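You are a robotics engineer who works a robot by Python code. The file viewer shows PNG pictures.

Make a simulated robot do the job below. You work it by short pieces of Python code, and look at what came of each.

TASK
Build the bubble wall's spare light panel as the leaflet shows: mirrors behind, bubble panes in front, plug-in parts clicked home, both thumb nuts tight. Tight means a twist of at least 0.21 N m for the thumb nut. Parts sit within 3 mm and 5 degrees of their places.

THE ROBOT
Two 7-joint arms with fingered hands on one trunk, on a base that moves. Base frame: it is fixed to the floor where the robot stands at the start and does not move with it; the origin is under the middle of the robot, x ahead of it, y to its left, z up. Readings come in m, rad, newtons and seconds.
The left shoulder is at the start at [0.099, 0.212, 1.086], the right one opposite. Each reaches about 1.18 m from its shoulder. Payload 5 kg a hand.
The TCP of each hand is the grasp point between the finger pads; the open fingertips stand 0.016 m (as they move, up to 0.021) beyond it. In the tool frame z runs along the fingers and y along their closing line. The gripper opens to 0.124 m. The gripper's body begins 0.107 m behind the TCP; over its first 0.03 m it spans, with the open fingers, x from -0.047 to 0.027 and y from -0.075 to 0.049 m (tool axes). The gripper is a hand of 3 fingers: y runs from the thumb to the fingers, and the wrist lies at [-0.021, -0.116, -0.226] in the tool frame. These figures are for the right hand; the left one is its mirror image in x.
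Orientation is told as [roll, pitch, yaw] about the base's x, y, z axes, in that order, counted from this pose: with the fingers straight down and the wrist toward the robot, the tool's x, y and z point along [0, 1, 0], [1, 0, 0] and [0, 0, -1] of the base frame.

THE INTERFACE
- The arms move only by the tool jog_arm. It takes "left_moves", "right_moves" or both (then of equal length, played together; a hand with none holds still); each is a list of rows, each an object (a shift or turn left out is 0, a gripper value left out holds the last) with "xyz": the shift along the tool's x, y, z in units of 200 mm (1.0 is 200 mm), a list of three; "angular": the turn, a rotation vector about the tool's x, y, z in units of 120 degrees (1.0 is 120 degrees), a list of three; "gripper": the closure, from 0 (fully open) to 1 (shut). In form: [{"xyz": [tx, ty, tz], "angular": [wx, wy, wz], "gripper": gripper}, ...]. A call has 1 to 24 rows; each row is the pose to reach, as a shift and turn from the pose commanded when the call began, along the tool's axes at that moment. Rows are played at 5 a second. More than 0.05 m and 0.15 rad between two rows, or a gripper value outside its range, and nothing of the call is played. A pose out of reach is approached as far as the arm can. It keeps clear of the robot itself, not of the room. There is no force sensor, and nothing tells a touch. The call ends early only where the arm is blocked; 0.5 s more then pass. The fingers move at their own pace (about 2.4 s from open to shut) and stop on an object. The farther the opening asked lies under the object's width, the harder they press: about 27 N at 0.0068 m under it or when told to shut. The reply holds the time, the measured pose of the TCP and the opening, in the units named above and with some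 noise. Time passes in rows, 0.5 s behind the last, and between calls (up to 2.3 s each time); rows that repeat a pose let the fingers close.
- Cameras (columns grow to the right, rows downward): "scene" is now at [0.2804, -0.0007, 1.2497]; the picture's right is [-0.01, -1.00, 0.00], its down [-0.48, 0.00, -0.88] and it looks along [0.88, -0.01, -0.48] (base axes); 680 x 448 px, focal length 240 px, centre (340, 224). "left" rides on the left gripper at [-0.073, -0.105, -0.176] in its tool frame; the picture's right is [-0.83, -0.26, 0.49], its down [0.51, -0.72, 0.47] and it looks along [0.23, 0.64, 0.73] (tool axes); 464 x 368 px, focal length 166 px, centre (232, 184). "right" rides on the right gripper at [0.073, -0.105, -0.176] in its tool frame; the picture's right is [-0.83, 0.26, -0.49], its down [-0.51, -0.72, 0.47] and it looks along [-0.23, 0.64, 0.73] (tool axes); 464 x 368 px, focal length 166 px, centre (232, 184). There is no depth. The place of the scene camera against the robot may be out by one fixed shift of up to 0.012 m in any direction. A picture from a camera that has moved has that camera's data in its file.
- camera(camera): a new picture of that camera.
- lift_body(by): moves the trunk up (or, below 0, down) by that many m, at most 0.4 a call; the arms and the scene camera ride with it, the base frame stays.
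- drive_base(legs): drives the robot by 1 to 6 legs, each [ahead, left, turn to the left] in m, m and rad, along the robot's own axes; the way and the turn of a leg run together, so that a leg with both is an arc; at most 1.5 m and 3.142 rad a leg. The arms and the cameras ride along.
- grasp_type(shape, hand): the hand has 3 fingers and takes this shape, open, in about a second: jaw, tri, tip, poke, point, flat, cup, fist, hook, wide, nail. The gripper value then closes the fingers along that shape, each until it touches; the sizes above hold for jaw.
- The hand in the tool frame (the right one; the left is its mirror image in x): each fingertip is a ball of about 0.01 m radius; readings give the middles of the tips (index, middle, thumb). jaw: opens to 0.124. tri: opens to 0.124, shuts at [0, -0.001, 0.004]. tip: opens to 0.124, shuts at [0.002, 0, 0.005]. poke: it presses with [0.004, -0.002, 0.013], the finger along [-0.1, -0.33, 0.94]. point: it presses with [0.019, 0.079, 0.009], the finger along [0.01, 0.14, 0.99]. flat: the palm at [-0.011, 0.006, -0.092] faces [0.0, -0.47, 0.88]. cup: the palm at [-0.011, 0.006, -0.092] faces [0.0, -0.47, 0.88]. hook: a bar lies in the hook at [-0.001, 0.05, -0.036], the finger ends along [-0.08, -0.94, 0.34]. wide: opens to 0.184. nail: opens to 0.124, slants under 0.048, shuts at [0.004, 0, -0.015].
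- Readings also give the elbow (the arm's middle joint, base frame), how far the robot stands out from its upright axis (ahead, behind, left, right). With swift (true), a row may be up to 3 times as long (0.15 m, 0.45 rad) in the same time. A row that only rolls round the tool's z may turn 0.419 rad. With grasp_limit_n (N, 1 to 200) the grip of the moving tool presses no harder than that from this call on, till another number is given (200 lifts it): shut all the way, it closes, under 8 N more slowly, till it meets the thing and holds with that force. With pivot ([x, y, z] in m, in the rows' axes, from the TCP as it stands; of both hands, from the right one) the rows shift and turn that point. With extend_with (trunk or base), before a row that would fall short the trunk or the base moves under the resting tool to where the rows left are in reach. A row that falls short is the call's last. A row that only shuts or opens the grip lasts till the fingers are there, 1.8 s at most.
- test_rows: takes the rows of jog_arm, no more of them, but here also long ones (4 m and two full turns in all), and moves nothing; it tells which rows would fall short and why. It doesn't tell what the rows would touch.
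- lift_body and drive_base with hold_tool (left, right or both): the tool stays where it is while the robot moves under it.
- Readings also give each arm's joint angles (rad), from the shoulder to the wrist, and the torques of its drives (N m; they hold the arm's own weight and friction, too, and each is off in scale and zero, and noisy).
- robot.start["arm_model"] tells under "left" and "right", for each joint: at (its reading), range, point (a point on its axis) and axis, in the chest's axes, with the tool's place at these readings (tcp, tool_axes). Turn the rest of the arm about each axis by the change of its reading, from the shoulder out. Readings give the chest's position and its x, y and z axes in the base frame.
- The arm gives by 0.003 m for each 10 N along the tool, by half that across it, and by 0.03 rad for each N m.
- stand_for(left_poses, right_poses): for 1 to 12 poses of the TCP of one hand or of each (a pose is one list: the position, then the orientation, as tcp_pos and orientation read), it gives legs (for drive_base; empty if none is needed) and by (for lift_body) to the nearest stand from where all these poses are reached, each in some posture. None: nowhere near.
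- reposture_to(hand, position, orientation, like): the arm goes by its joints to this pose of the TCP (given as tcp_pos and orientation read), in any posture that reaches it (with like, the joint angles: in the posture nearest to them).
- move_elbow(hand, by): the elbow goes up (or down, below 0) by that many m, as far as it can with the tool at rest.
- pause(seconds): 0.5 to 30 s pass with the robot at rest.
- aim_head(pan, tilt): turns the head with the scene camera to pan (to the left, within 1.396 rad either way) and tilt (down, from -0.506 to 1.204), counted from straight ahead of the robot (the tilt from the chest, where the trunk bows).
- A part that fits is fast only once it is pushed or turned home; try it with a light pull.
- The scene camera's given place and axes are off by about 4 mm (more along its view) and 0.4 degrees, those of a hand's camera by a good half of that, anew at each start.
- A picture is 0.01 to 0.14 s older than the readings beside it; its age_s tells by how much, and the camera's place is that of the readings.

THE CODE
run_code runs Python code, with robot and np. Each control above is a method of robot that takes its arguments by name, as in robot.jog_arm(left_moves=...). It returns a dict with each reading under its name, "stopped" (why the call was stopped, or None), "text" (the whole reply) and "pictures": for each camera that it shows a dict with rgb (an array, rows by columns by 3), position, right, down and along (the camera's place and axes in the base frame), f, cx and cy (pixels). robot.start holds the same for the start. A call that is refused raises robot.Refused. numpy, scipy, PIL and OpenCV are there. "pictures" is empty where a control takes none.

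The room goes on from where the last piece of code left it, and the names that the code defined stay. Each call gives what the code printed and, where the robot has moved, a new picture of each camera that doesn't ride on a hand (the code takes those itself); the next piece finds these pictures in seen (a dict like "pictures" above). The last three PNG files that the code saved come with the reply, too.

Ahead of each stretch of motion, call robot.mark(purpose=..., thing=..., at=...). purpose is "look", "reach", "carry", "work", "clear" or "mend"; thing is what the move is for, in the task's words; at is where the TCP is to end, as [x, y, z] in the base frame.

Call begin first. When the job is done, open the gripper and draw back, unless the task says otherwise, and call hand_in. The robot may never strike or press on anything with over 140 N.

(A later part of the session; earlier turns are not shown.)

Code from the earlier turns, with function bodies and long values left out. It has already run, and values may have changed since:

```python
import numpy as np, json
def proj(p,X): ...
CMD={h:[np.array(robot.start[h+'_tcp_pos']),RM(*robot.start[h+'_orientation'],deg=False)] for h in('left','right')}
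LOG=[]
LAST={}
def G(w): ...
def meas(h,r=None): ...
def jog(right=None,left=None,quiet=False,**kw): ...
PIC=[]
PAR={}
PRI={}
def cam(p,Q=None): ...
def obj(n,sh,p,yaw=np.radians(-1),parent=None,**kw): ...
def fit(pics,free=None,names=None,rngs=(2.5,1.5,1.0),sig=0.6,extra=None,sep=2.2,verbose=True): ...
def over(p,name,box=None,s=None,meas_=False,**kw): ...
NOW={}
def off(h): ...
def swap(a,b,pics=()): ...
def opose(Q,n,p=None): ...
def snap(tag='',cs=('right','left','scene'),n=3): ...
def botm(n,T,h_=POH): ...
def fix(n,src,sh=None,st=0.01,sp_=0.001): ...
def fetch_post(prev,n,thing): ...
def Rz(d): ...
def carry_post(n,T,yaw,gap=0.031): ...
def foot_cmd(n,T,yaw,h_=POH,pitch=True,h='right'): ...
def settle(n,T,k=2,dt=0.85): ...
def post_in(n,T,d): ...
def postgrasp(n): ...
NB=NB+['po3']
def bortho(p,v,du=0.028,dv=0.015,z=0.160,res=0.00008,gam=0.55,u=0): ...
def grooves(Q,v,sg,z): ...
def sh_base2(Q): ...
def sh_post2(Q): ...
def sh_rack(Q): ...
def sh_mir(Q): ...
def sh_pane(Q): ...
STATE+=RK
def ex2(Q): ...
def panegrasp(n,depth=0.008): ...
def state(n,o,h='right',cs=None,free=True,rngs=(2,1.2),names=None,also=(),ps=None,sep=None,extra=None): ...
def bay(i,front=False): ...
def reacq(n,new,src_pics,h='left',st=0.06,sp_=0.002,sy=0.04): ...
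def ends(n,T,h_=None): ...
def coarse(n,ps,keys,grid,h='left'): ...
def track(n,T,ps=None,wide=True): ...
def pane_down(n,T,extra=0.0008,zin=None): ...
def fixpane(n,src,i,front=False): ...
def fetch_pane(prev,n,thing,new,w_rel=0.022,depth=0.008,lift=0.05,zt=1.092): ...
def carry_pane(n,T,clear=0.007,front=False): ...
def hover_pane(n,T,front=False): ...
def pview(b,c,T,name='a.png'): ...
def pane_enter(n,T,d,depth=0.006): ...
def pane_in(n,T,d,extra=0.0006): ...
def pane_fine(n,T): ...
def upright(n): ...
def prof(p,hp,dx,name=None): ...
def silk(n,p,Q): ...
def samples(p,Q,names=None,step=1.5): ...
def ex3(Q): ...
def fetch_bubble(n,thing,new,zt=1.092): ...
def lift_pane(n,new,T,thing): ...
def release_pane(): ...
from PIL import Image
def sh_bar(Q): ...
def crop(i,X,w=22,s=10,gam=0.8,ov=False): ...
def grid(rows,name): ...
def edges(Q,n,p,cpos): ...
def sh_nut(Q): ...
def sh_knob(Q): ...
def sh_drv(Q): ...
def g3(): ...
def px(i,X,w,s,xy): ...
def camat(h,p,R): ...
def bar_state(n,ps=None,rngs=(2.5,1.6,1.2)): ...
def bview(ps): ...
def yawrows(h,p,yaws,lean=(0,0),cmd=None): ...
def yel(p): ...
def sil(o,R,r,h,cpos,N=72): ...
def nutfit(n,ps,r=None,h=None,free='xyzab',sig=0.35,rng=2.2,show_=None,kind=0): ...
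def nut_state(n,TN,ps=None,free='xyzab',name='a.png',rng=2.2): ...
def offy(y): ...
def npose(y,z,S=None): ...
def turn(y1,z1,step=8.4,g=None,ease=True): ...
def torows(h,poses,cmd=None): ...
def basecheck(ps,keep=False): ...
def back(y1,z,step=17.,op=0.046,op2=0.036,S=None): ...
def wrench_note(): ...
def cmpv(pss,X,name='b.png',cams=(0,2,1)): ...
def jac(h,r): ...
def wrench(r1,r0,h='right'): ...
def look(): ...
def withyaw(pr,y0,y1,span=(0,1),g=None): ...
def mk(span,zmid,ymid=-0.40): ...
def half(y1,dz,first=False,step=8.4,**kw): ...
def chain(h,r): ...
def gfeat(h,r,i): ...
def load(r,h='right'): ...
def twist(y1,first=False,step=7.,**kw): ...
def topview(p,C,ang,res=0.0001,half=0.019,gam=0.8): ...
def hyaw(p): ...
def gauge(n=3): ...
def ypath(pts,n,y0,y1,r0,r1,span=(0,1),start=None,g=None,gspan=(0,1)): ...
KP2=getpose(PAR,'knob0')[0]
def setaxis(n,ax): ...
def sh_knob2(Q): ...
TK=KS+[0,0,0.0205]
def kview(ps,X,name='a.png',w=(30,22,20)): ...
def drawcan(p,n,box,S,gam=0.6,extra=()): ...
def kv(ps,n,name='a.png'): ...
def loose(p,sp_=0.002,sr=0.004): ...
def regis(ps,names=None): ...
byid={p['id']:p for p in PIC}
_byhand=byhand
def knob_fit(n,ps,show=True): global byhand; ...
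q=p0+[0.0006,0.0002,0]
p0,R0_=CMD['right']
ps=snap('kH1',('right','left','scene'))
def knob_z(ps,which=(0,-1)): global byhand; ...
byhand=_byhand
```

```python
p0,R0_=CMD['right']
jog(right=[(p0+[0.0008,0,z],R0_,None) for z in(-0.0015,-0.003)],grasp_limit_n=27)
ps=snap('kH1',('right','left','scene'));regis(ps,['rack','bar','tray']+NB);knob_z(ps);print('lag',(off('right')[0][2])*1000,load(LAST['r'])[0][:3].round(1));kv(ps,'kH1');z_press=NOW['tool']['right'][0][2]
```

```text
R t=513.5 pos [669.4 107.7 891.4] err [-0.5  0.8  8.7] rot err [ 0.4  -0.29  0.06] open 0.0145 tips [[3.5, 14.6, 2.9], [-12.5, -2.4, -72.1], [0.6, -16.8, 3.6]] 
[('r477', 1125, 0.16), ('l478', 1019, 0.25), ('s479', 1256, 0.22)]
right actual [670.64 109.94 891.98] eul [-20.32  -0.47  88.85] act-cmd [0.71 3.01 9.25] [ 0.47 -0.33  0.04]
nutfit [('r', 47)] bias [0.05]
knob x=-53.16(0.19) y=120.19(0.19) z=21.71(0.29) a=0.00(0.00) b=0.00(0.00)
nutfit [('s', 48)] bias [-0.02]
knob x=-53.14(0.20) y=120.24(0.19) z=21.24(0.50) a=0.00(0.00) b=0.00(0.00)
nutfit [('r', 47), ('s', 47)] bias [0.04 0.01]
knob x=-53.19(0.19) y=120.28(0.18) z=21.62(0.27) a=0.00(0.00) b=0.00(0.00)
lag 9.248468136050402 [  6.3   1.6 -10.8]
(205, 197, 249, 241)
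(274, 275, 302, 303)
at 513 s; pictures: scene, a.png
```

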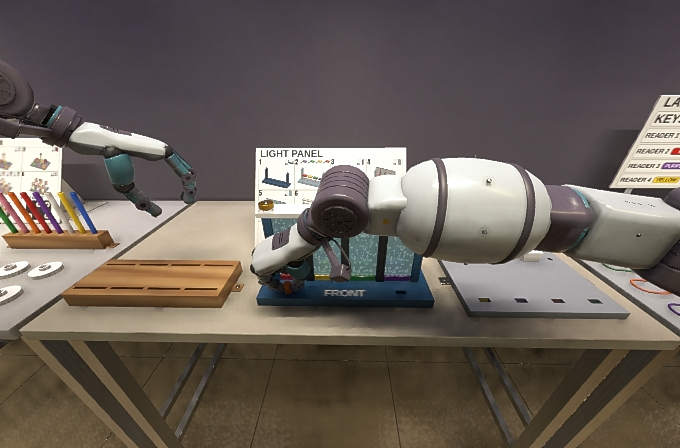

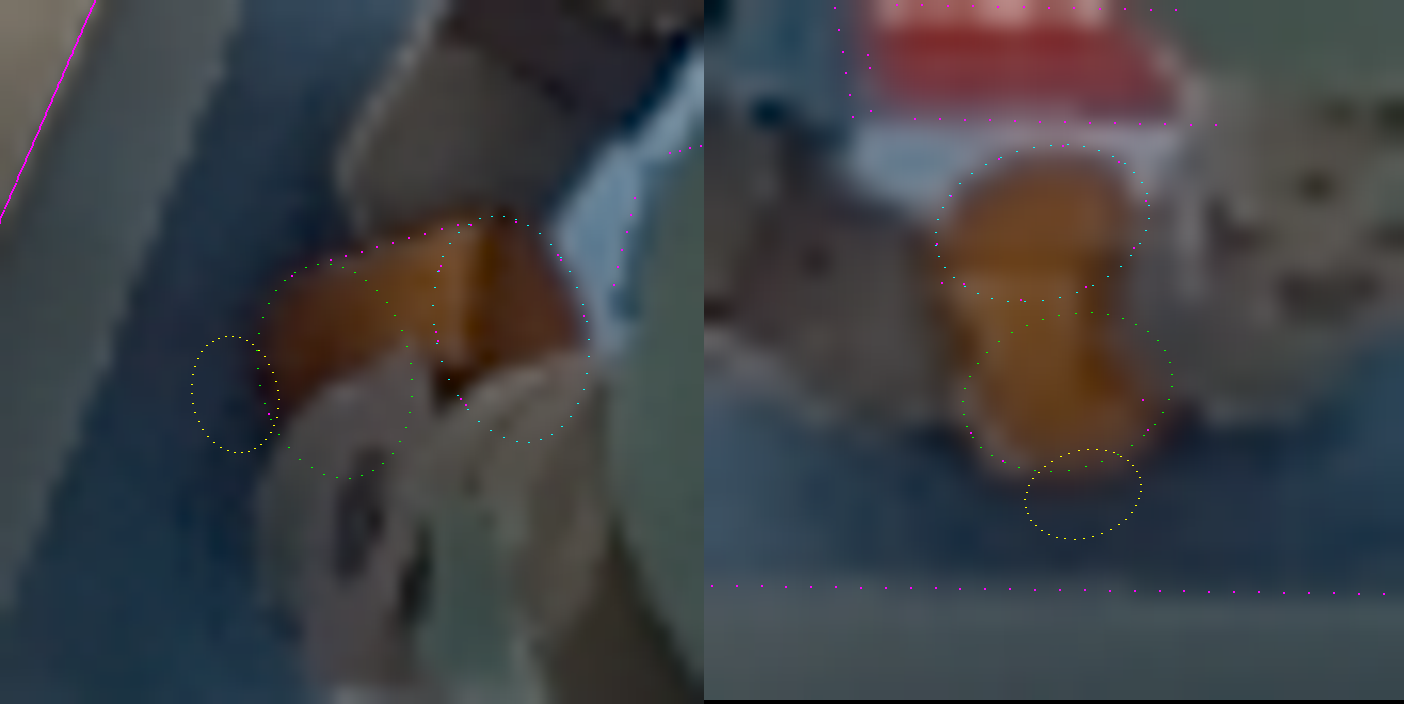

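```python
p0,R0_=CMD['right']
jog(right=[(p0+[-0.001,0,0.007],R0_,None),(p0+[-0.0014,0,0.0130],R0_,None)])
ps=snap('kH1',('right','left','scene'));regis(ps,['rack','bar','tray']+NB);knob_z(ps);print('lag',(off('right')[0][2])*1000,load(LAST['r'])[0][:3].round(1),'hand rose',(NOW['tool']['right'][0][2]-z_press)*1000);kv(ps,'kH1')
```

```text
R t=514.3 pos [670.8 105.6 893.7] err [ 2.3 -1.3 -2. ] rot err [-0.05  0.12  0.07] open 0.0142 tips [[2.9, 15.1, 3.9], [-12.5, -2.4, -72.1], [2.0, -16.1, 3.5]] 
[('r480', 1082, 0.15), ('l481', 1019, 0.26), ('s482', 1276, 0.22)]
right actual [671.72 109.26 894.85] eul [-19.91  -0.15  88.8 ] act-cmd [ 3.19  2.33 -0.88] [0.15 0.08 0.  ]
nutfit [('r', 41)] bias [0.07]
knob x=-53.17(0.19) y=120.21(0.19) z=23.07(0.30) a=0.00(0.00) b=0.00(0.00)
nutfit [('s', 52)] bias [-0.09]
knob x=-53.11(0.20) y=120.16(0.18) z=22.64(0.45) a=0.00(0.00) b=0.00(0.00)
nutfit [('r', 41), ('s', 51)] bias [ 0.06 -0.07]
knob x=-53.17(0.19) y=120.20(0.17) z=22.97(0.28) a=0.00(0.00) b=0.00(0.00)
lag -0.8757108945014469 [ 3.5 -4.8 17.2] hand rose 2.875820969448162
(205, 197, 249, 241)
(274, 274, 302, 302)
at 514 s; pictures: scene, a.png
```

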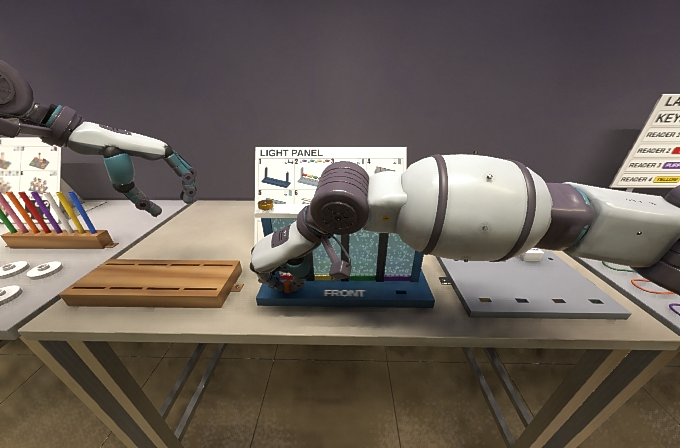

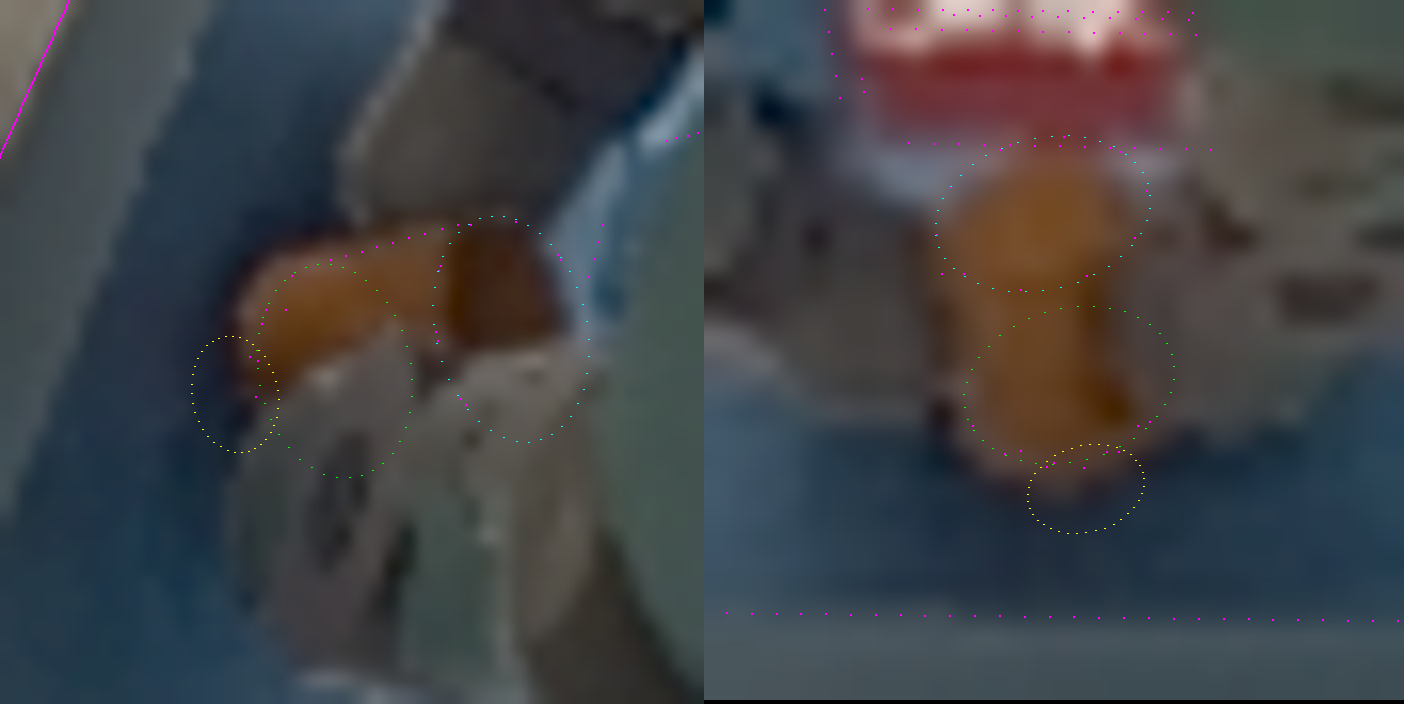

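```python
ps=snap('k');
for i,(r,c) in enumerate(LOG[-8:]):
    p,R=meas('right',r);print(round(r['time'],1),np.round(p*1000,1),np.round((p-c['right'][0])*1000,1),np.round(load(r)[0][:3],1),r['right_opening'],np.round(np.array(r['right_fingertips'])*1000,1).tolist())
kview(ps,TK-[0,0,0.008])
print([p['cam'] for p in ps])
print({k:v for k,v in PAR.items() if k.startswith('kn')})
```

```text
506.7 [648.   34.6 950.7] [ 0.4  0.1 -0.7] [ 5.8 -0.8  4.5] 0.0174 [[2.8, 15.8, 3.9], [-12.5, -2.4, -72.1], [1.6, -17.6, 3.5]]
508.9 [670.1 109.5 911.2] [ 1.7  1.9 -1.2] [ 4.2 -3.3  9.3] 0.0161 [[2.8, 15.0, 3.8], [-12.5, -2.4, -72.1], [1.6, -17.6, 3.5]]
509.5 [670.1 107.6 906.6] [1.5 1.1 0.2] [ 4.9 -3.3  9.7] 0.0161 [[2.8, 15.0, 3.8], [-12.5, -2.4, -72.1], [1.6, -17.6, 3.5]]
510.7 [669.  108.  899.1] [0.5 1.3 0.7] [ 5.2 -3.3  6.2] 0.0166 [[2.9, 16.0, 3.5], [-12.5, -2.4, -72.1], [1.6, -17.6, 3.5]]
511.8 [671.2 106.5 898.1] [ 2.1 -0.4  2.7] [ 5.8 -1.3  3.2] 0.0154 [[2.9, 14.9, 3.7], [-12.5, -2.4, -72.1], [0.8, -16.0, 3.2]]
512.7 [669.4 107.8 891.9] [0.3 0.9 6.2] [ 7.   1.  -4.5] 0.0146 [[2.9, 14.9, 3.7], [-12.5, -2.4, -72.1], [-1.3, -15.8, 3.5]]
513.5 [669.4 107.7 891.4] [-0.5  0.8  8.7] [  6.3   1.6 -10.8] 0.0145 [[3.5, 14.6, 2.9], [-12.5, -2.4, -72.1], [0.6, -16.8, 3.6]]
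514.3 [670.8 105.6 893.7] [ 2.3 -1.3 -2. ] [ 3.5 -4.8 17.2] 0.0142 [[2.9, 15.1, 3.9], [-12.5, -2.4, -72.1], [2.0, -16.1, 3.5]]
['right', 'left', 'scene']
{'kn.r': np.float64(0.008897063590554222), 'kn.h': np.float64(0.02056864563130928), 'knob0.x': np.float64(0.7891362453901561), 'knob0.y': np.float64(-0.5472296062474916), 'knob0.z': np.float64(0.8899496201517585), 'knob0.a': 0.0, 'knob0.b': 0.0, 'knob0.c': np.float64(-0.017453292519943295), 'knob.x': np.float64(-0.05316567296749975), 'knob.y': np.float64(0.12019761432812034), 'knob.z': np.float64(0.022974316340364134), 'knob.a': 0.0, 'knob.b': 0.0, 'knob.c': 0}
at 514 s; pictures: a.png
```

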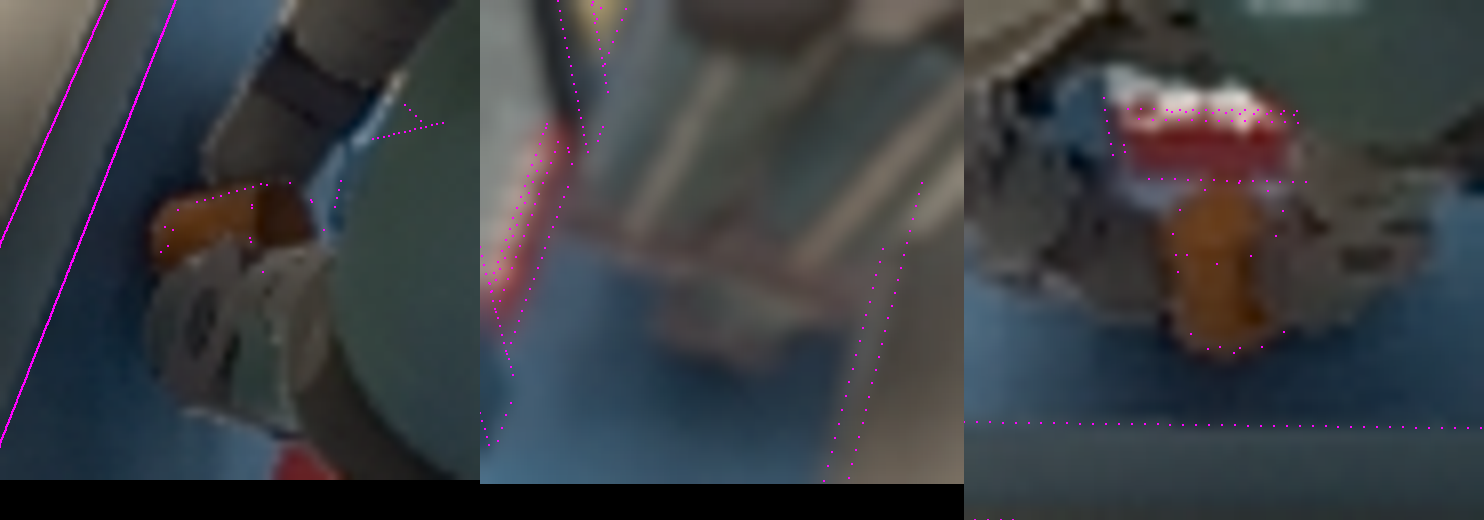

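```python
for i,(r,c) in enumerate(LOG):
    if r['time']>230: break
    for h in ('right','left'):
        p,R=meas(h,r);e=(p-c[h][0])*1000
        if abs(e[2])>2.2 and p[0]<0.78 and abs(p[1])<0.2:
            print(i,h[0],round(r['time'],1),np.round(p*1000,1),np.round(e,1),np.round(load(r,h)[0][:3],1) if h=='right' else '',r[h+'_opening'])
```

```text
5 r 11.5 [722.2  27.2 890.7] [1.1 1.3 7.4] [  2.6   0.9 -14.8] 0.0332
11 r 25.8 [722.6 -50.7 890.4] [ 0.3 -0.9  6.5] [  3.9   2.8 -13.5] 0.0336
18 r 40.8 [725.6  99.1 889.7] [1.9 1.5 6.5] [  1.6   0.8 -15.6] 0.0344
25 r 54.3 [ 720.  -116.5  889.6] [1.6 0.3 3.8] [ -1.5   1.7 -12.1] 0.0327
26 r 54.9 [ 720.  -116.8  889.9] [ 1.6 -0.  -3.7] [-3.6  0.2  4.7] 0.0328
34 r 75.3 [ 724.    65.7 1033.4] [0.4 0.4 7. ] [  1.    1.7 -16.3] 0.0382
35 r 76.8 [ 723.8   63.2 1032.6] [ 0.5 -0.9  3.2] [  0.2   1.5 -10.7] 0.0389
37 r 80.8 [ 724.9   64.6 1033.2] [2.  0.9 3.3] [ 0.7  0.7 -8.1] 0.0384
38 r 82.1 [ 723.4   64.8 1033.2] [ 0.1 -0.1  4.8] [  1.7   1.2 -11.4] 0.0388
41 r 86.1 [ 724.7   64.7 1020.3] [1.8 0.2 5.8] [ 0.3  1.9 -9.5] 0.038
43 r 87.4 [ 724.1   65.1 1021.7] [ 1.2  0.6 -2.4] [-1.6  0.   9.9] 0.037
49 r 102.6 [ 722.   -14.7 1019.6] [1.7 1.1 6.4] [ -0.3   0.3 -12. ] 0.0397
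50 r 103.5 [ 723.8  -14.3 1020.8] [ 3.5  1.5 -3.1] [-1.4 -0.5  8.1] 0.0369
56 r 118.6 [ 720.8  -92.7 1018. ] [ 2.  -0.7  5.1] [  1.2   0.5 -14.6] 0.0393
91 l 202.8 [ 710.9   97.7 1182.5] [-1.2 -1.6 -2.2]  0.0001
96 l 210.5 [ 711.4   99.7 1035.3] [-1.5  0.2  3.5]  0.0001
at 514 s; pictures: none, as the robot has not moved
```

```python
ps0=ps
p,R=CMD['right']
robot.mark(purpose='work',thing='knob',at=list(map(float,p+[0,0,0.0022])))
r=jog([(p+[0,0,0.0022],R,None)])
print(np.round(load(r)[0][:3],1))
ps=snap('k');regis(ps);knob_z(ps)
ims=[]
for q in (ps0,ps):
    row=[]
    for p_,wd in ((q[0],24),(q[-1],14)):
        u=proj(cam(ps[0] if p_['cam']=='right' else ps[-1]),TK-[0,0,0.008])[0]
        row.append(over(p_,None,(int(u[0])-wd,int(u[1])-wd,int(u[0])+wd,int(u[1])+wd),int(260/wd),gam=0.7))
    ims.append(row)
grid(ims,'a.png')
```

```text
R t=514.8 pos [670.5 106.7 896.1] err [ 2.  -0.2 -1.8] rot err [0.06 0.   0.07] open 0.0121 tips [[6.6, 15.2, 5.0], [-12.5, -2.4, -72.1], [1.6, -15.5, 2.5]] 
[ 3.5 -6.  13.5]
[('r486', 1067, 0.18), ('l487', 1008, 0.27), ('s488', 1287, 0.22)]
right actual [671.49 109.63 897.39] eul [-20.    -0.26  88.8 ] act-cmd [ 2.96  2.7  -0.54] [ 0.26 -0.01 -0.  ]
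nutfit [('r', 25)] bias [0.04]
knob x=-53.15(0.19) y=120.20(0.19) z=24.16(0.50) a=0.00(0.00) b=0.00(0.00)
nutfit [('s', 44)] bias [-0.01]
knob x=-53.13(0.20) y=120.24(0.19) z=24.70(0.54) a=0.00(0.00) b=0.00(0.00)
nutfit [('r', 26), ('s', 44)] bias [ 0.12 -0.04]
knob x=-53.19(0.19) y=120.30(0.18) z=24.55(0.38) a=0.00(0.00) b=0.00(0.00)
at 515 s; pictures: scene, a.png
```

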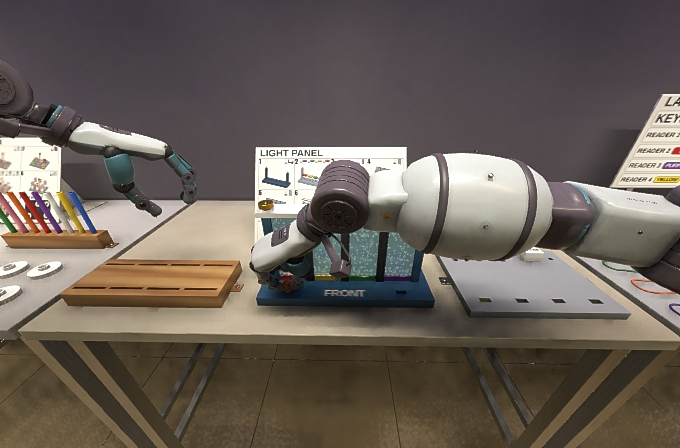

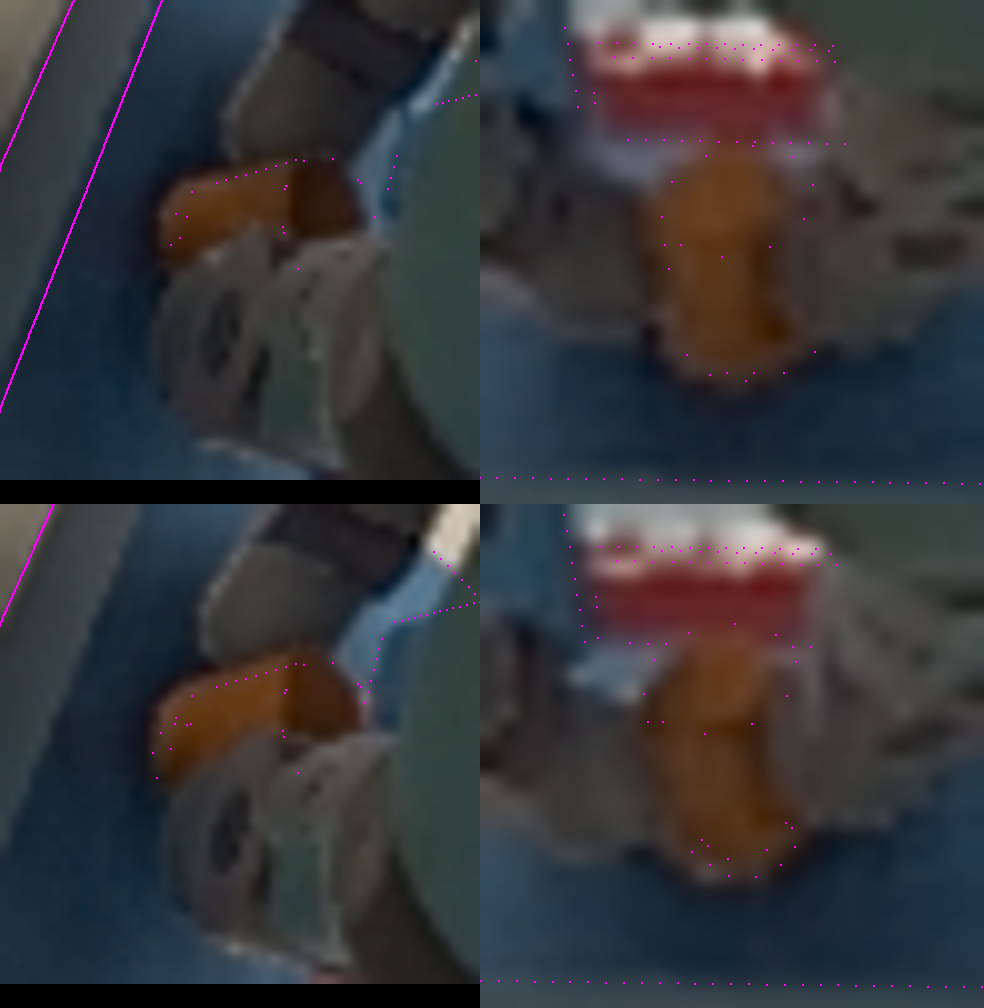

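```python
p,R=CMD['right']
q=p+[-0.001,-0.0008,-0.001]
robot.mark(purpose='mend',thing='knob',at=list(map(float,q)))
r=jog([(p,R,G(0.024)),(q,R,G(0.036)),(q,R,G(0.036))])
print(np.round(load(r)[0][:3],1))
ps=snap('k');regis(ps);knob_z(ps)
swap('kH1','knob')
kv(ps,'knob')
```

```text
R t=516.7 pos [668.4 105.9 897.8] err [ 0.9 -0.2  0.9] rot err [-0.06  0.    0.07] open 0.0352 tips [[1.5, 26.9, 5.1], [-12.5, -4.1, -57.9], [-1.8, -29.1, 4.2]] 
[ 4.9 -2.8  8.5]
[('r489', 1407, 0.18), ('l490', 1030, 0.27), ('s491', 1266, 0.22)]
right actual [669.82 108.19 898.19] eul [-19.97  -0.09  88.76] act-cmd [2.29 2.06 1.26] [ 0.09  0.03 -0.04]
nutfit [('r', 32)] bias [0.02]
knob x=-53.16(0.19) y=120.22(0.19) z=25.50(0.52) a=0.00(0.00) b=0.00(0.00)
nutfit [('s', 50)] bias [-0.08]
knob x=-53.13(0.20) y=120.26(0.18) z=25.88(0.51) a=0.00(0.00) b=0.00(0.00)
nutfit [('r', 53), ('s', 50)] bias [ 0.15 -0.07]
knob x=-53.29(0.19) y=120.42(0.17) z=26.50(0.34) a=0.00(0.00) b=0.00(0.00)
(205, 197, 249, 241)
(274, 274, 302, 302)
at 517 s; pictures: scene, a.png
```

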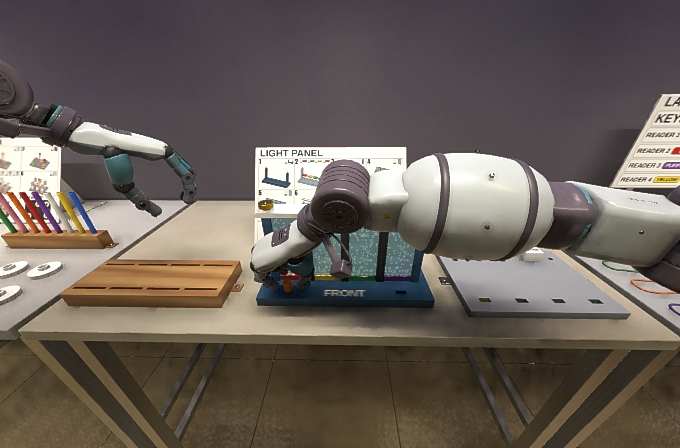

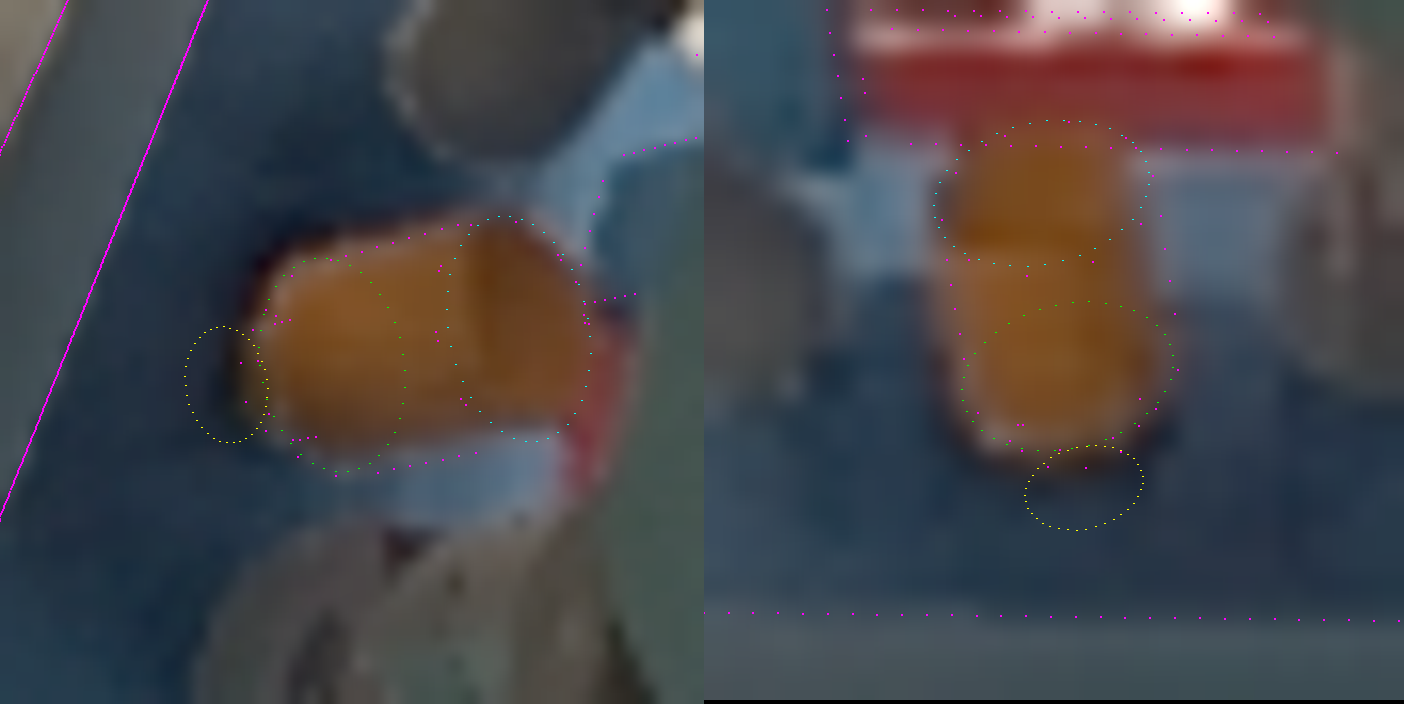

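```python
byid={p['id']:p for p in PIC}
print([ (p['id'],p['cam'][0]) for p in PIC[-36:]])
w,R=opose(PAR,'kH1',NOW);print('kH1 top - tcp',np.round((w-NOW['tool']['right'][0])*1000,1),np.degrees(R[:2,2]).round(1))
rs=[p for p in PIC[-30:] if p['cam']=='right'];ss=[p for p in PIC[-30:] if p['cam']=='scene']
row1=[];row2=[]
for p in rs[-8:]:
    u=proj(cam(p),TK-[0,0,0.004])[0];wd=20
    row1.append(over(p,None,(int(u[0])-wd,int(u[1])-wd,int(u[0])+wd,int(u[1])+wd),9,gam=0.6));print(p['id'],np.round(p['tool']['right'][0]*1000,1))
u=proj(cam(ss[-1]),TK-[0,0,0.004])[0];wd=12
for p in ss[-8:]:
    row2.append(over(p,None,(int(u[0])-wd,int(u[1])-wd,int(u[0])+wd,int(u[1])+wd),15,gam=0.6))
grid([row1[:4],row1[4:]],'a.png');grid([row2[:4],row2[4:]],'b.png')
```

```text
[(456, 'l'), (457, 's'), (458, 'r'), (459, 's'), (460, 'r'), (461, 's'), (462, 'r'), (463, 'l'), (464, 's'), (465, 'r'), (466, 'l'), (467, 's'), (468, 'r'), (469, 'l'), (470, 's'), (471, 'r'), (472, 'l'), (473, 's'), (474, 'r'), (475, 'l'), (476, 's'), (477, 'r'), (478, 'l'), (479, 's'), (480, 'r'), (481, 'l'), (482, 's'), (483, 'r'), (484, 'l'), (485, 's'), (486, 'r'), (487, 'l'), (488, 's'), (489, 'r'), (490, 'l'), (491, 's')]
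kH1 top - tcp [-0.5 -0.5  4.1] [-3.6 -0.5]
468 [670.2 107.2 899.4]
471 [669.5 107.1 896.4]
474 [669.4 107.  892.1]
477 [669.6 108.5 892.7]
480 [669.9 107.4 894.8]
483 [669.9 107.4 894.8]
486 [670.1 108.4 895.9]
489 [668.4 105.4 896.2]
at 517 s; pictures: a.png, b.png
```

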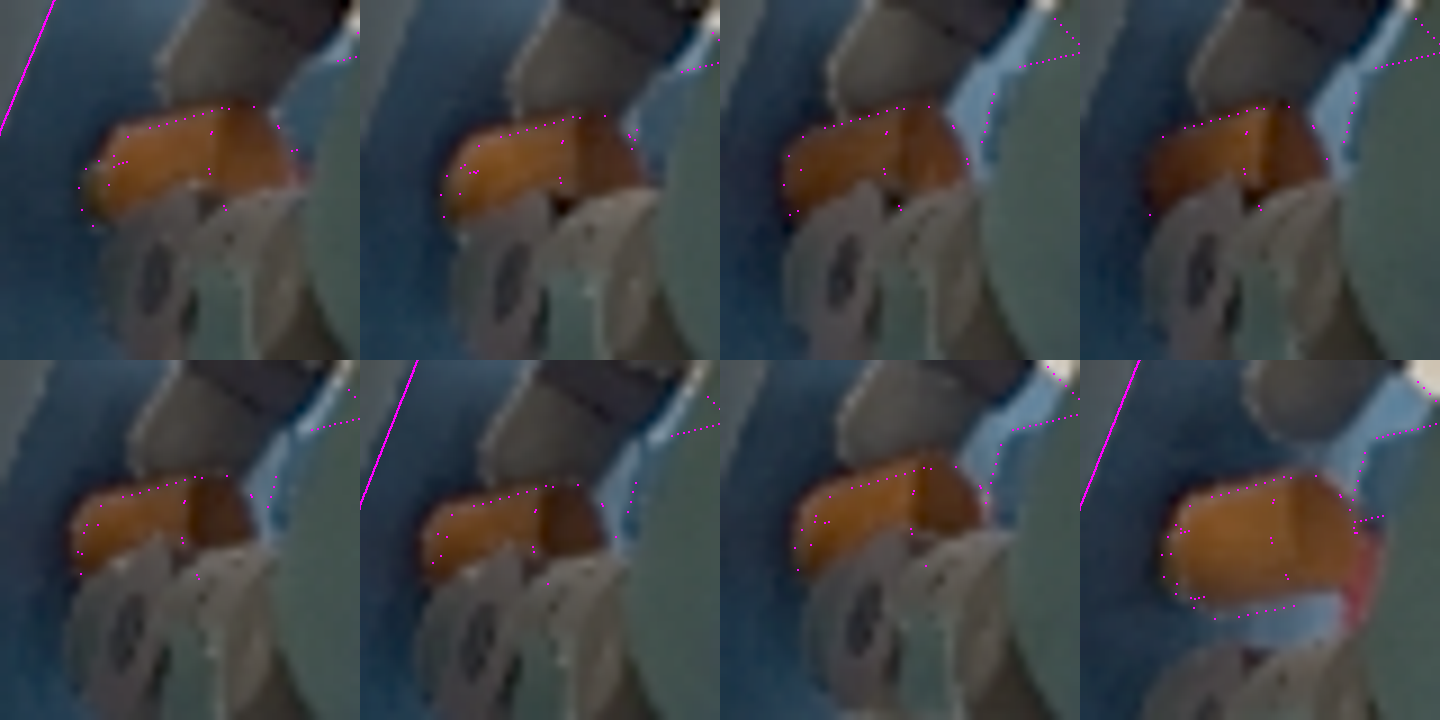

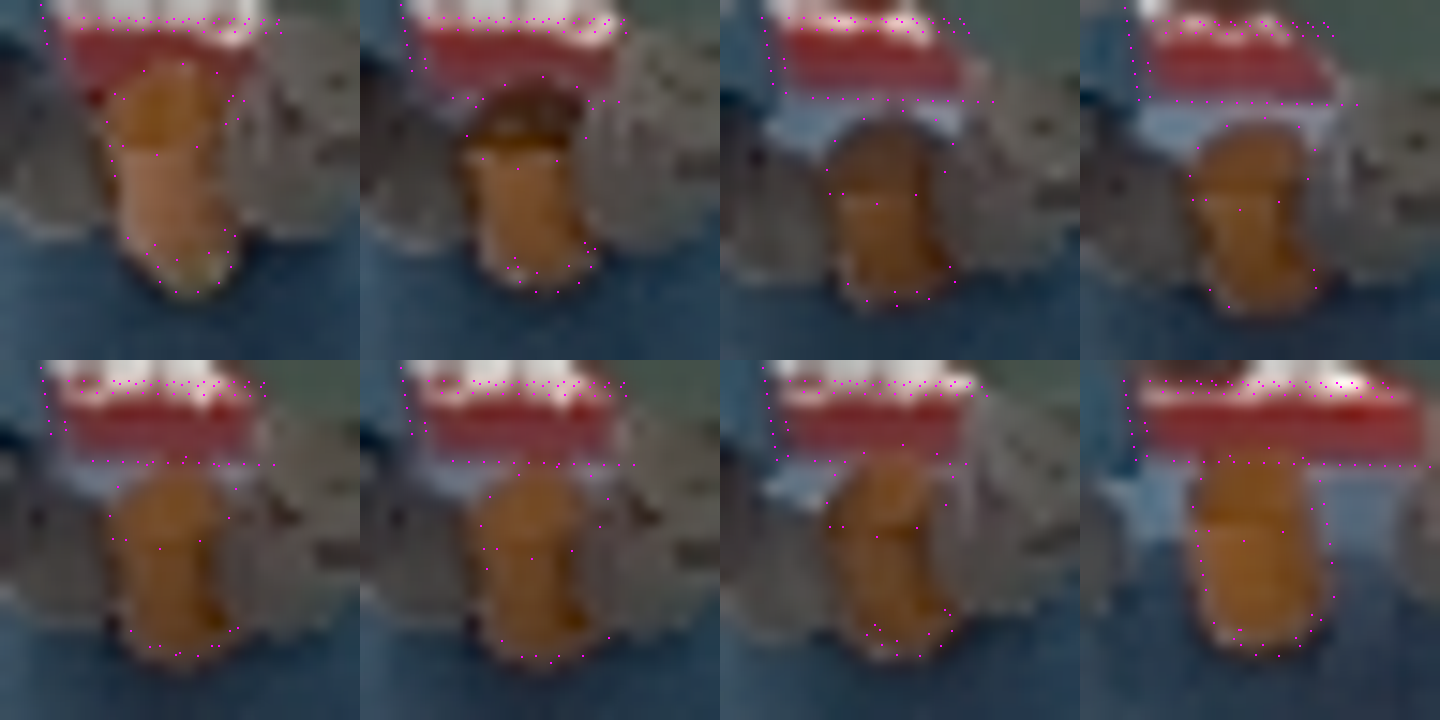

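```python
for i,(r,c) in enumerate(LOG[:60]):
    h='right'
    p,R=meas(h,r);e=(p-c[h][0])*1000
    print(i,round(r['time'],1),np.round(p*1000,1),np.round(e,1),np.round(load(r,h)[0][:3],1),r[h+'_opening'],np.round(np.array(r['right_fingertips'])[:,2]*1000,1))
print(STATE)
```

```text
0 2.5 [ 650.6 -300.5  944.1] [ 2.1  2.  -0.9] [-0.4 -0.1 -0.6] 0.0663 [4.7 4.6 3.9]
1 5.0 [ 648.9 -302.4  884.2] [ 1.2  1.1 -0.1] [ 0.  -0.2  0.4] 0.0354 [4.3 4.6 3. ]
2 8.7 [722.4  27.9 909.2] [1.7 0.9 0.2] [0.4 0.1 0.6] 0.0335 [5.1 4.3 2.7]
3 9.4 [723.1  26.5 900.2] [ 2.   0.8 -1.1] [-0.3  0.2  1. ] 0.0332 [4.8 4.3 3.1]
4 10.5 [722.   25.6 893.3] [ 0.9 -0.3  1. ] [ 0.6 -0.5 -0.5] 0.0331 [4.8 4.3 4. ]
5 11.5 [722.2  27.2 890.7] [1.1 1.3 7.4] [  2.6   0.9 -14.8] 0.0332 [4.8 3.8 3. ]
6 12.1 [722.2  27.2 890.9] [ 1.1  1.3 -0.9] [-0.8 -0.8  5.6] 0.0332 [4.8 3.8 4.2]
7 14.0 [721.3  27.8 911.4] [0.2 1.9 0.1] [ 0.2 -0.4 -0.3] 0.0533 [5.1 5.8 3.5]
8 19.6 [ 646.8 -527.7  882.6] [ 2.7 -0.3 -1.4] [ 1.1 -0.5 -2.3] 0.0331 [5.4 3.9 2.9]
9 23.8 [720.6 -51.5 905. ] [ 0.4 -0.8 -0. ] [ 0.4 -0.1 -0.3] 0.0325 [5.4 3.6 4. ]
10 25.0 [722.8 -50.4 891.6] [ 0.5 -0.9 -0.8] [-0.   1.2 -0.1] 0.0335 [4.8 3.6 2.9]
11 25.8 [722.6 -50.7 890.4] [ 0.3 -0.9  6.5] [  3.9   2.8 -13.5] 0.0336 [4.8 3.6 2.9]
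12 26.7 [722.7 -50.6 890.7] [ 0.4 -0.8 -1.3] [1.4 1.6 1.5] 0.0327 [4.8 3.6 3.7]
13 27.4 [723.4 -50.  891.2] [ 1.1 -0.2 -2. ] [0.6 1.4 5.2] 0.0323 [5.3 4.6 4.5]
14 29.4 [721.9 -48.7 912.1] [-0.4  1.1  0.3] [ 1.3 -0.1 -1.3] 0.0518 [4.5 4.8 4.3]
15 34.2 [ 647.  -459.4  884.2] [2.  0.5 0.2] [-0.7 -0.   0.8] 0.0339 [5.3 4.3 3. ]
16 38.6 [724.2  95.1 906.6] [0.2 0.4 0.8] [ 0.2  0.4 -0.3] 0.0322 [5.3 5.8 3.9]
17 39.7 [724.8  98.2 892.1] [1.1 0.6 0.4] [-0.5 -0.1  1.5] 0.0322 [5.3 5.8 3.9]
18 40.8 [725.6  99.1 889.7] [1.9 1.5 6.5] [  1.6   0.8 -15.6] 0.0344 [4.7 4.1 2.4]
19 41.7 [725.8  99.  890. ] [ 2.1  1.4 -2. ] [0.6 0.1 1.7] 0.0325 [4.7 3.9 3.5]
20 43.6 [724.4  98.7 910.7] [ 0.7  1.1 -0.1] [-0.1 -0.1 -0.2] 0.0556 [4.8 4.7 2.8]
21 48.2 [ 647.9 -366.1  884.4] [ 1.4 -0.2  0.6] [ 0.4 -1.1 -4.1] 0.0355 [4.3 4.9 2.5]
22 49.1 [ 649.  -365.4  899. ] [ 2.5  0.5 -0.8] [ 0.6 -0.9  0.2] 0.0329 [5.6 4.9 2.5]
23 52.2 [ 721.2 -112.1  906.6] [ 1.6  0.6 -1.1] [ 0.4 -0.2  0.7] 0.0322 [5.1 4.9 4.6]
24 53.3 [ 720.9 -115.9  895.2] [ 2.5  0.9 -0.4] [-0.3  0.6 -0.4] 0.0323 [5.1 4.9 4.6]
25 54.3 [ 720.  -116.5  889.6] [1.6 0.3 3.8] [ -1.5   1.7 -12.1] 0.0327 [5.2 4.9 2.8]
26 54.9 [ 720.  -116.8  889.9] [ 1.6 -0.  -3.7] [-3.6  0.2  4.7] 0.0328 [5.2 4.9 2.8]
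27 56.8 [ 719.2 -113.7  911.5] [ 0.8  0.3 -0.3] [-0.1  0.6 -0.1] 0.0533 [4.9 4.8 2.9]
28 59.8 [ 794.2 -296.  1009.6] [ 0.4 -0.7 -1. ] [ 0.1  0.3 -0.7] 0.0625 [4.8 5.2 3.1]
29 61.3 [ 794.  -296.  1009.4] [ 0.2 -0.7 -1.2] [ 0.5 -0.5  0.8] 0.0354 [1.9 5.  2.2]
30 63.8 [ 794.3 -300.1 1065.4] [ 0.5 -0.8 -0.2] [ 0.5  0.1 -1. ] 0.0693 [5.5 5.2 3.4]
31 68.8 [ 795.  -300.1 1014.7] [1.3 0.  0.1] [-0.3 -0.  -0.3] 0.038 [  4.9 -63.9   2.9]
32 70.3 [ 792.6 -300.9 1093.8] [-1.1 -0.8 -0.8] [ 0.4 -0.2  1. ] 0.0371 [  4.9 -71.3   3.9]
33 73.9 [ 725.4   63.7 1055.4] [ 1.5 -0.5 -0.2] [-0.5 -0.2  0.5] 0.037 [  4.9 -71.3   2.9]
34 75.3 [ 724.    65.7 1033.4] [0.4 0.4 7. ] [  1.    1.7 -16.3] 0.0382 [  4.9 -71.3   3.3]
35 76.8 [ 723.8   63.2 1032.6] [ 0.5 -0.9  3.2] [  0.2   1.5 -10.7] 0.0389 [  4.9 -71.3   3.3]
36 77.6 [ 724.    62.5 1037.6] [ 0.9 -0.2  0.7] [-0.6 -0.1  1.2] 0.0384 [  4.9 -71.3   3.3]
37 80.8 [ 724.9   64.6 1033.2] [2.  0.9 3.3] [ 0.7  0.7 -8.1] 0.0384 [  4.9 -71.3   2.7]
38 82.1 [ 723.4   64.8 1033.2] [ 0.1 -0.1  4.8] [  1.7   1.2 -11.4] 0.0388 [  3.5 -71.3   3.1]
39 83.0 [ 723.9   62.9 1036.1] [ 1.8 -1.4  0.2] [ 0.6 -0.   0.5] 0.0387 [  5.8 -71.3   3.1]
40 85.1 [ 724.6   64.9 1030.1] [2.6 1.  0.2] [ 0.6 -0.1 -0.3] 0.0387 [  5.8 -71.3   3.1]
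41 86.1 [ 724.7   64.7 1020.3] [1.8 0.2 5.8] [ 0.3  1.9 -9.5] 0.038 [  5.8 -71.3   3.1]
42 86.9 [ 724.1   65.3 1021.3] [ 1.2  0.8 -1.3] [ 0.1 -0.1  4.9] 0.037 [  5.8 -71.3   5. ]
43 87.4 [ 724.1   65.1 1021.7] [ 1.2  0.6 -2.4] [-1.6  0.   9.9] 0.037 [  5.8 -71.3   3.7]
44 89.3 [ 726.1   63.9 1044.3] [ 3.2 -0.6  0.9] [ 0.6  0.4 -1.5] 0.061 [  5.2 -57.6   3.7]
45 93.9 [ 795.  -361.  1014.4] [ 2.6 -0.4 -0.2] [0.2 0.1 0.4] 0.0383 [  5.1 -64.6   3.6]
46 98.2 [ 720.5  -15.1 1052.7] [-0.4  0.7  1.2] [-0.4 -0.2  0.4] 0.0383 [  6.  -71.4   3.2]
47 99.4 [ 723.5  -14.3 1034. ] [ 2.6  0.1 -1.4] [-0.5  0.5  0.9] 0.0383 [  6.  -71.4   3.2]
48 101.5 [ 721.3  -14.3 1029. ] [ 1.1  0.4 -0.4] [0.5 0.4 0.9] 0.0383 [  6.  -71.4   3.2]
49 102.6 [ 722.   -14.7 1019.6] [1.7 1.1 6.4] [ -0.3   0.3 -12. ] 0.0397 [  6.  -71.4   3.2]
50 103.5 [ 723.8  -14.3 1020.8] [ 3.5  1.5 -3.1] [-1.4 -0.5  8.1] 0.0369 [  6.  -71.4   4.4]
51 105.4 [ 721.4  -15.3 1041.4] [ 1.1  0.5 -0.5] [0.4 0.2 0.1] 0.0615 [  5.1 -57.1   4.2]
52 110.0 [ 791.5 -419.7 1013.4] [ 0.6  0.3 -1.2] [-0.2 -0.1 -0.2] 0.0371 [  5.  -63.4   3.4]
53 114.6 [ 720.1  -92.  1038.5] [0.7 0.5 1.1] [ 0.6 -0.  -0.2] 0.0377 [  5.  -71.    2.4]
54 115.3 [ 720.2  -91.4 1035.3] [0.7 0.4 0.4] [ 0.6  0.4 -0.5] 0.0377 [  5.  -71.    2.4]
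55 117.5 [ 721.3  -92.  1028.4] [ 1.8 -0.3 -0.5] [ 0.5 -0.2  0.2] 0.0377 [  5.  -71.    2.4]
56 118.6 [ 720.8  -92.7 1018. ] [ 2.  -0.7  5.1] [  1.2   0.5 -14.6] 0.0393 [  4.5 -71.    2.7]
57 119.5 [ 720.3  -91.8 1021.6] [ 1.5  0.2 -2. ] [ 0.5 -0.4  5.9] 0.0374 [  5.1 -71.    2.8]
58 121.5 [ 721.6  -91.6 1042.6] [2.8 0.4 0. ] [ 0.2  0.3 -0.6] 0.0613 [  5.2 -57.6   3.5]
59 124.6 [ 913.3 -419.4  960.1] [ 2.8 -0.9  0.1] [ 0.6 -0.3 -0.8] 0.069 [  4.5 -57.6   4.2]
['base', 'tray', 'yel', 'grn', 'red', 'pur', 'po1', 'po2', 'po3', 'rack', 'm1', 'm2', 'm3', 'm4', 'b1', 'b2', 'b3', 'b4', 'drv0', 'bar', 'nutR', 'nutL', 'knob']
at 517 s; pictures: none, as the robot has not moved
```

```python
print({k:(round(PAR[k],4),PRI[k]) for k in PAR if k.startswith('knob.') or k.startswith('kp.')})
ps=snap('k',n=6);regis(ps)
for k,s in zip('xyzab',(0.002,0.002,0.004,0.1,0.1)): PRI['knob.'+k]=(PRI['knob.'+k][0] if k!='z' else 0.026,s)
knob_fit('knob',ps)
kview(ps,TK,'c.png')
```

```text
{'kp.r': (0.005, (0.005, 0.0005)), 'kp.h': (0.013, (0.013, 0.002)), 'knob.x': (np.float64(-0.0533), (-0.05310971261791191, 0.0002)), 'knob.y': (np.float64(0.1204), (0.1201288007510767, 0.0002)), 'knob.z': (np.float64(0.0265), (0.0205, 0.003)), 'knob.a': (0.0, (0.0, 0.003)), 'knob.b': (0.0, (0.0, 0.003)), 'knob.c': (0, (0, 1e-05))}
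[('r492', 1383, 0.18), ('l493', 1021, 0.26), ('s494', 1268, 0.22)]
right actual [669.81 108.18 898.2 ] eul [-19.97  -0.09  88.76] act-cmd [2.29 2.05 1.27] [ 0.09  0.03 -0.04]
nutfit [('r', 58), ('s', 50)] bias [-0.   -0.08]
knob x=-54.96(1.00) y=120.19(0.70) z=27.50(0.82) a=1.10(2.20) b=-2.03(3.16)
top-place [-1.85  0.06  7.  ] plug tip - socket mouth [-0.7   0.69 -5.04] tilt [-2.  -1.1]
(205, 196, 249, 240)
(274, 274, 302, 302)
at 517 s; pictures: b.png, a.png, c.png
```

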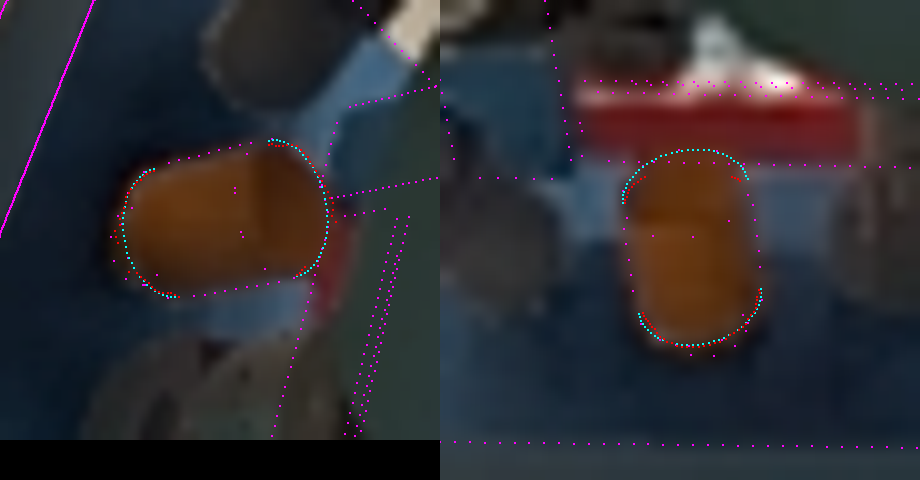

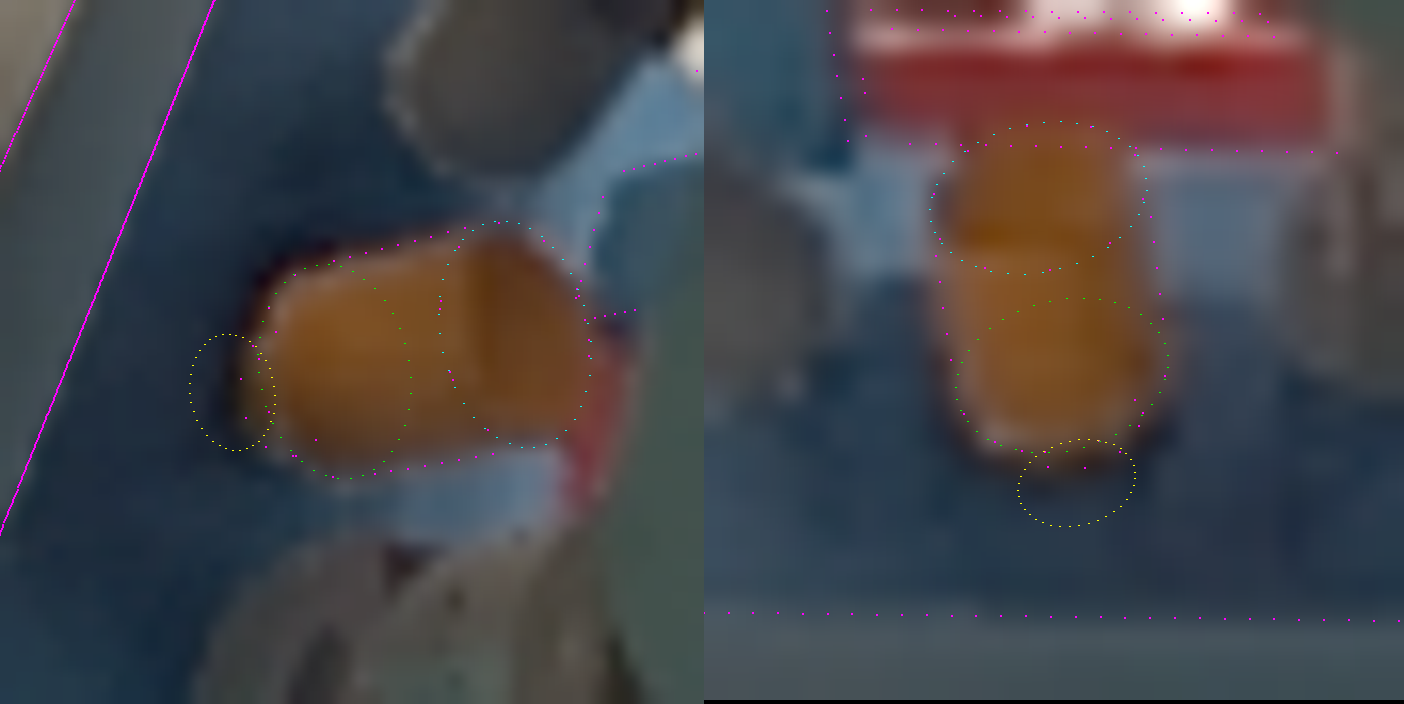

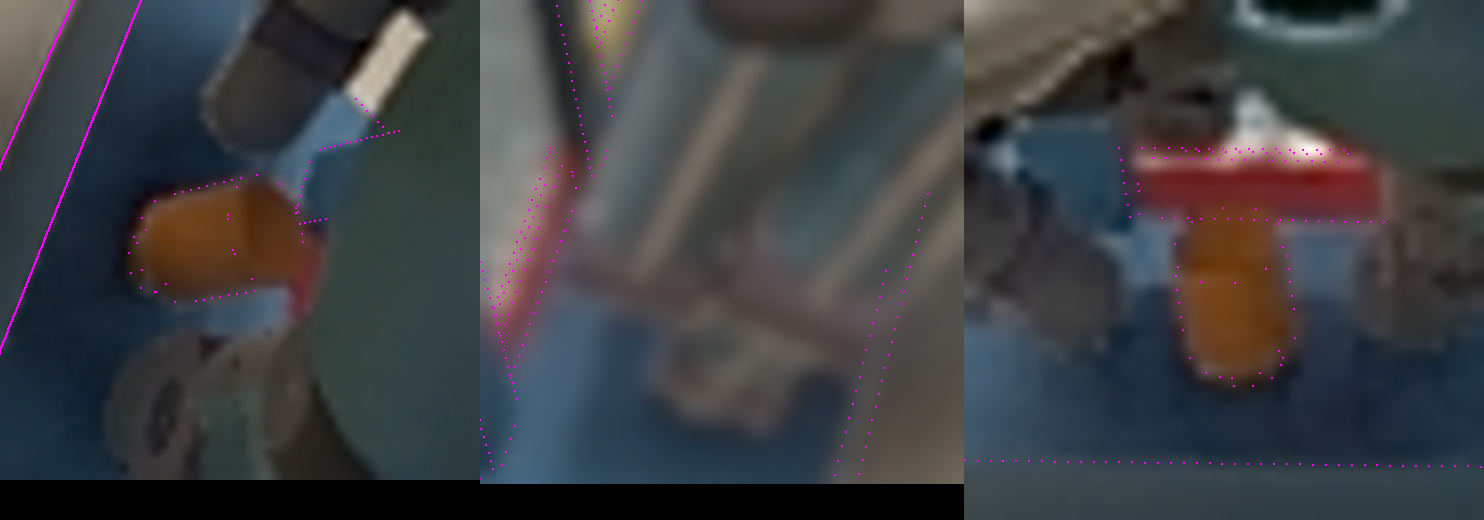

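```python
import os,glob
print(sorted(glob.glob('*.png'))[:80])
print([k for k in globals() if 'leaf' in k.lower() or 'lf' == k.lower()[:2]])
print(PIC[0].keys())
p=[q for q in PIC if q['cam']=='scene'][0]
im=Image.fromarray(np.asarray(p['rgb']).astype(np.uint8)).crop((245,140,420,260)).resize((1400,960),Image.LANCZOS);im.save('a.png')
```

```text
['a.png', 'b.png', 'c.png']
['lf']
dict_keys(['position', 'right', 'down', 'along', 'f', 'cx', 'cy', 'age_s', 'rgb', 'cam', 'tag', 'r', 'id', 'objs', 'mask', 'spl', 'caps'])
at 517 s; pictures: a.png
```

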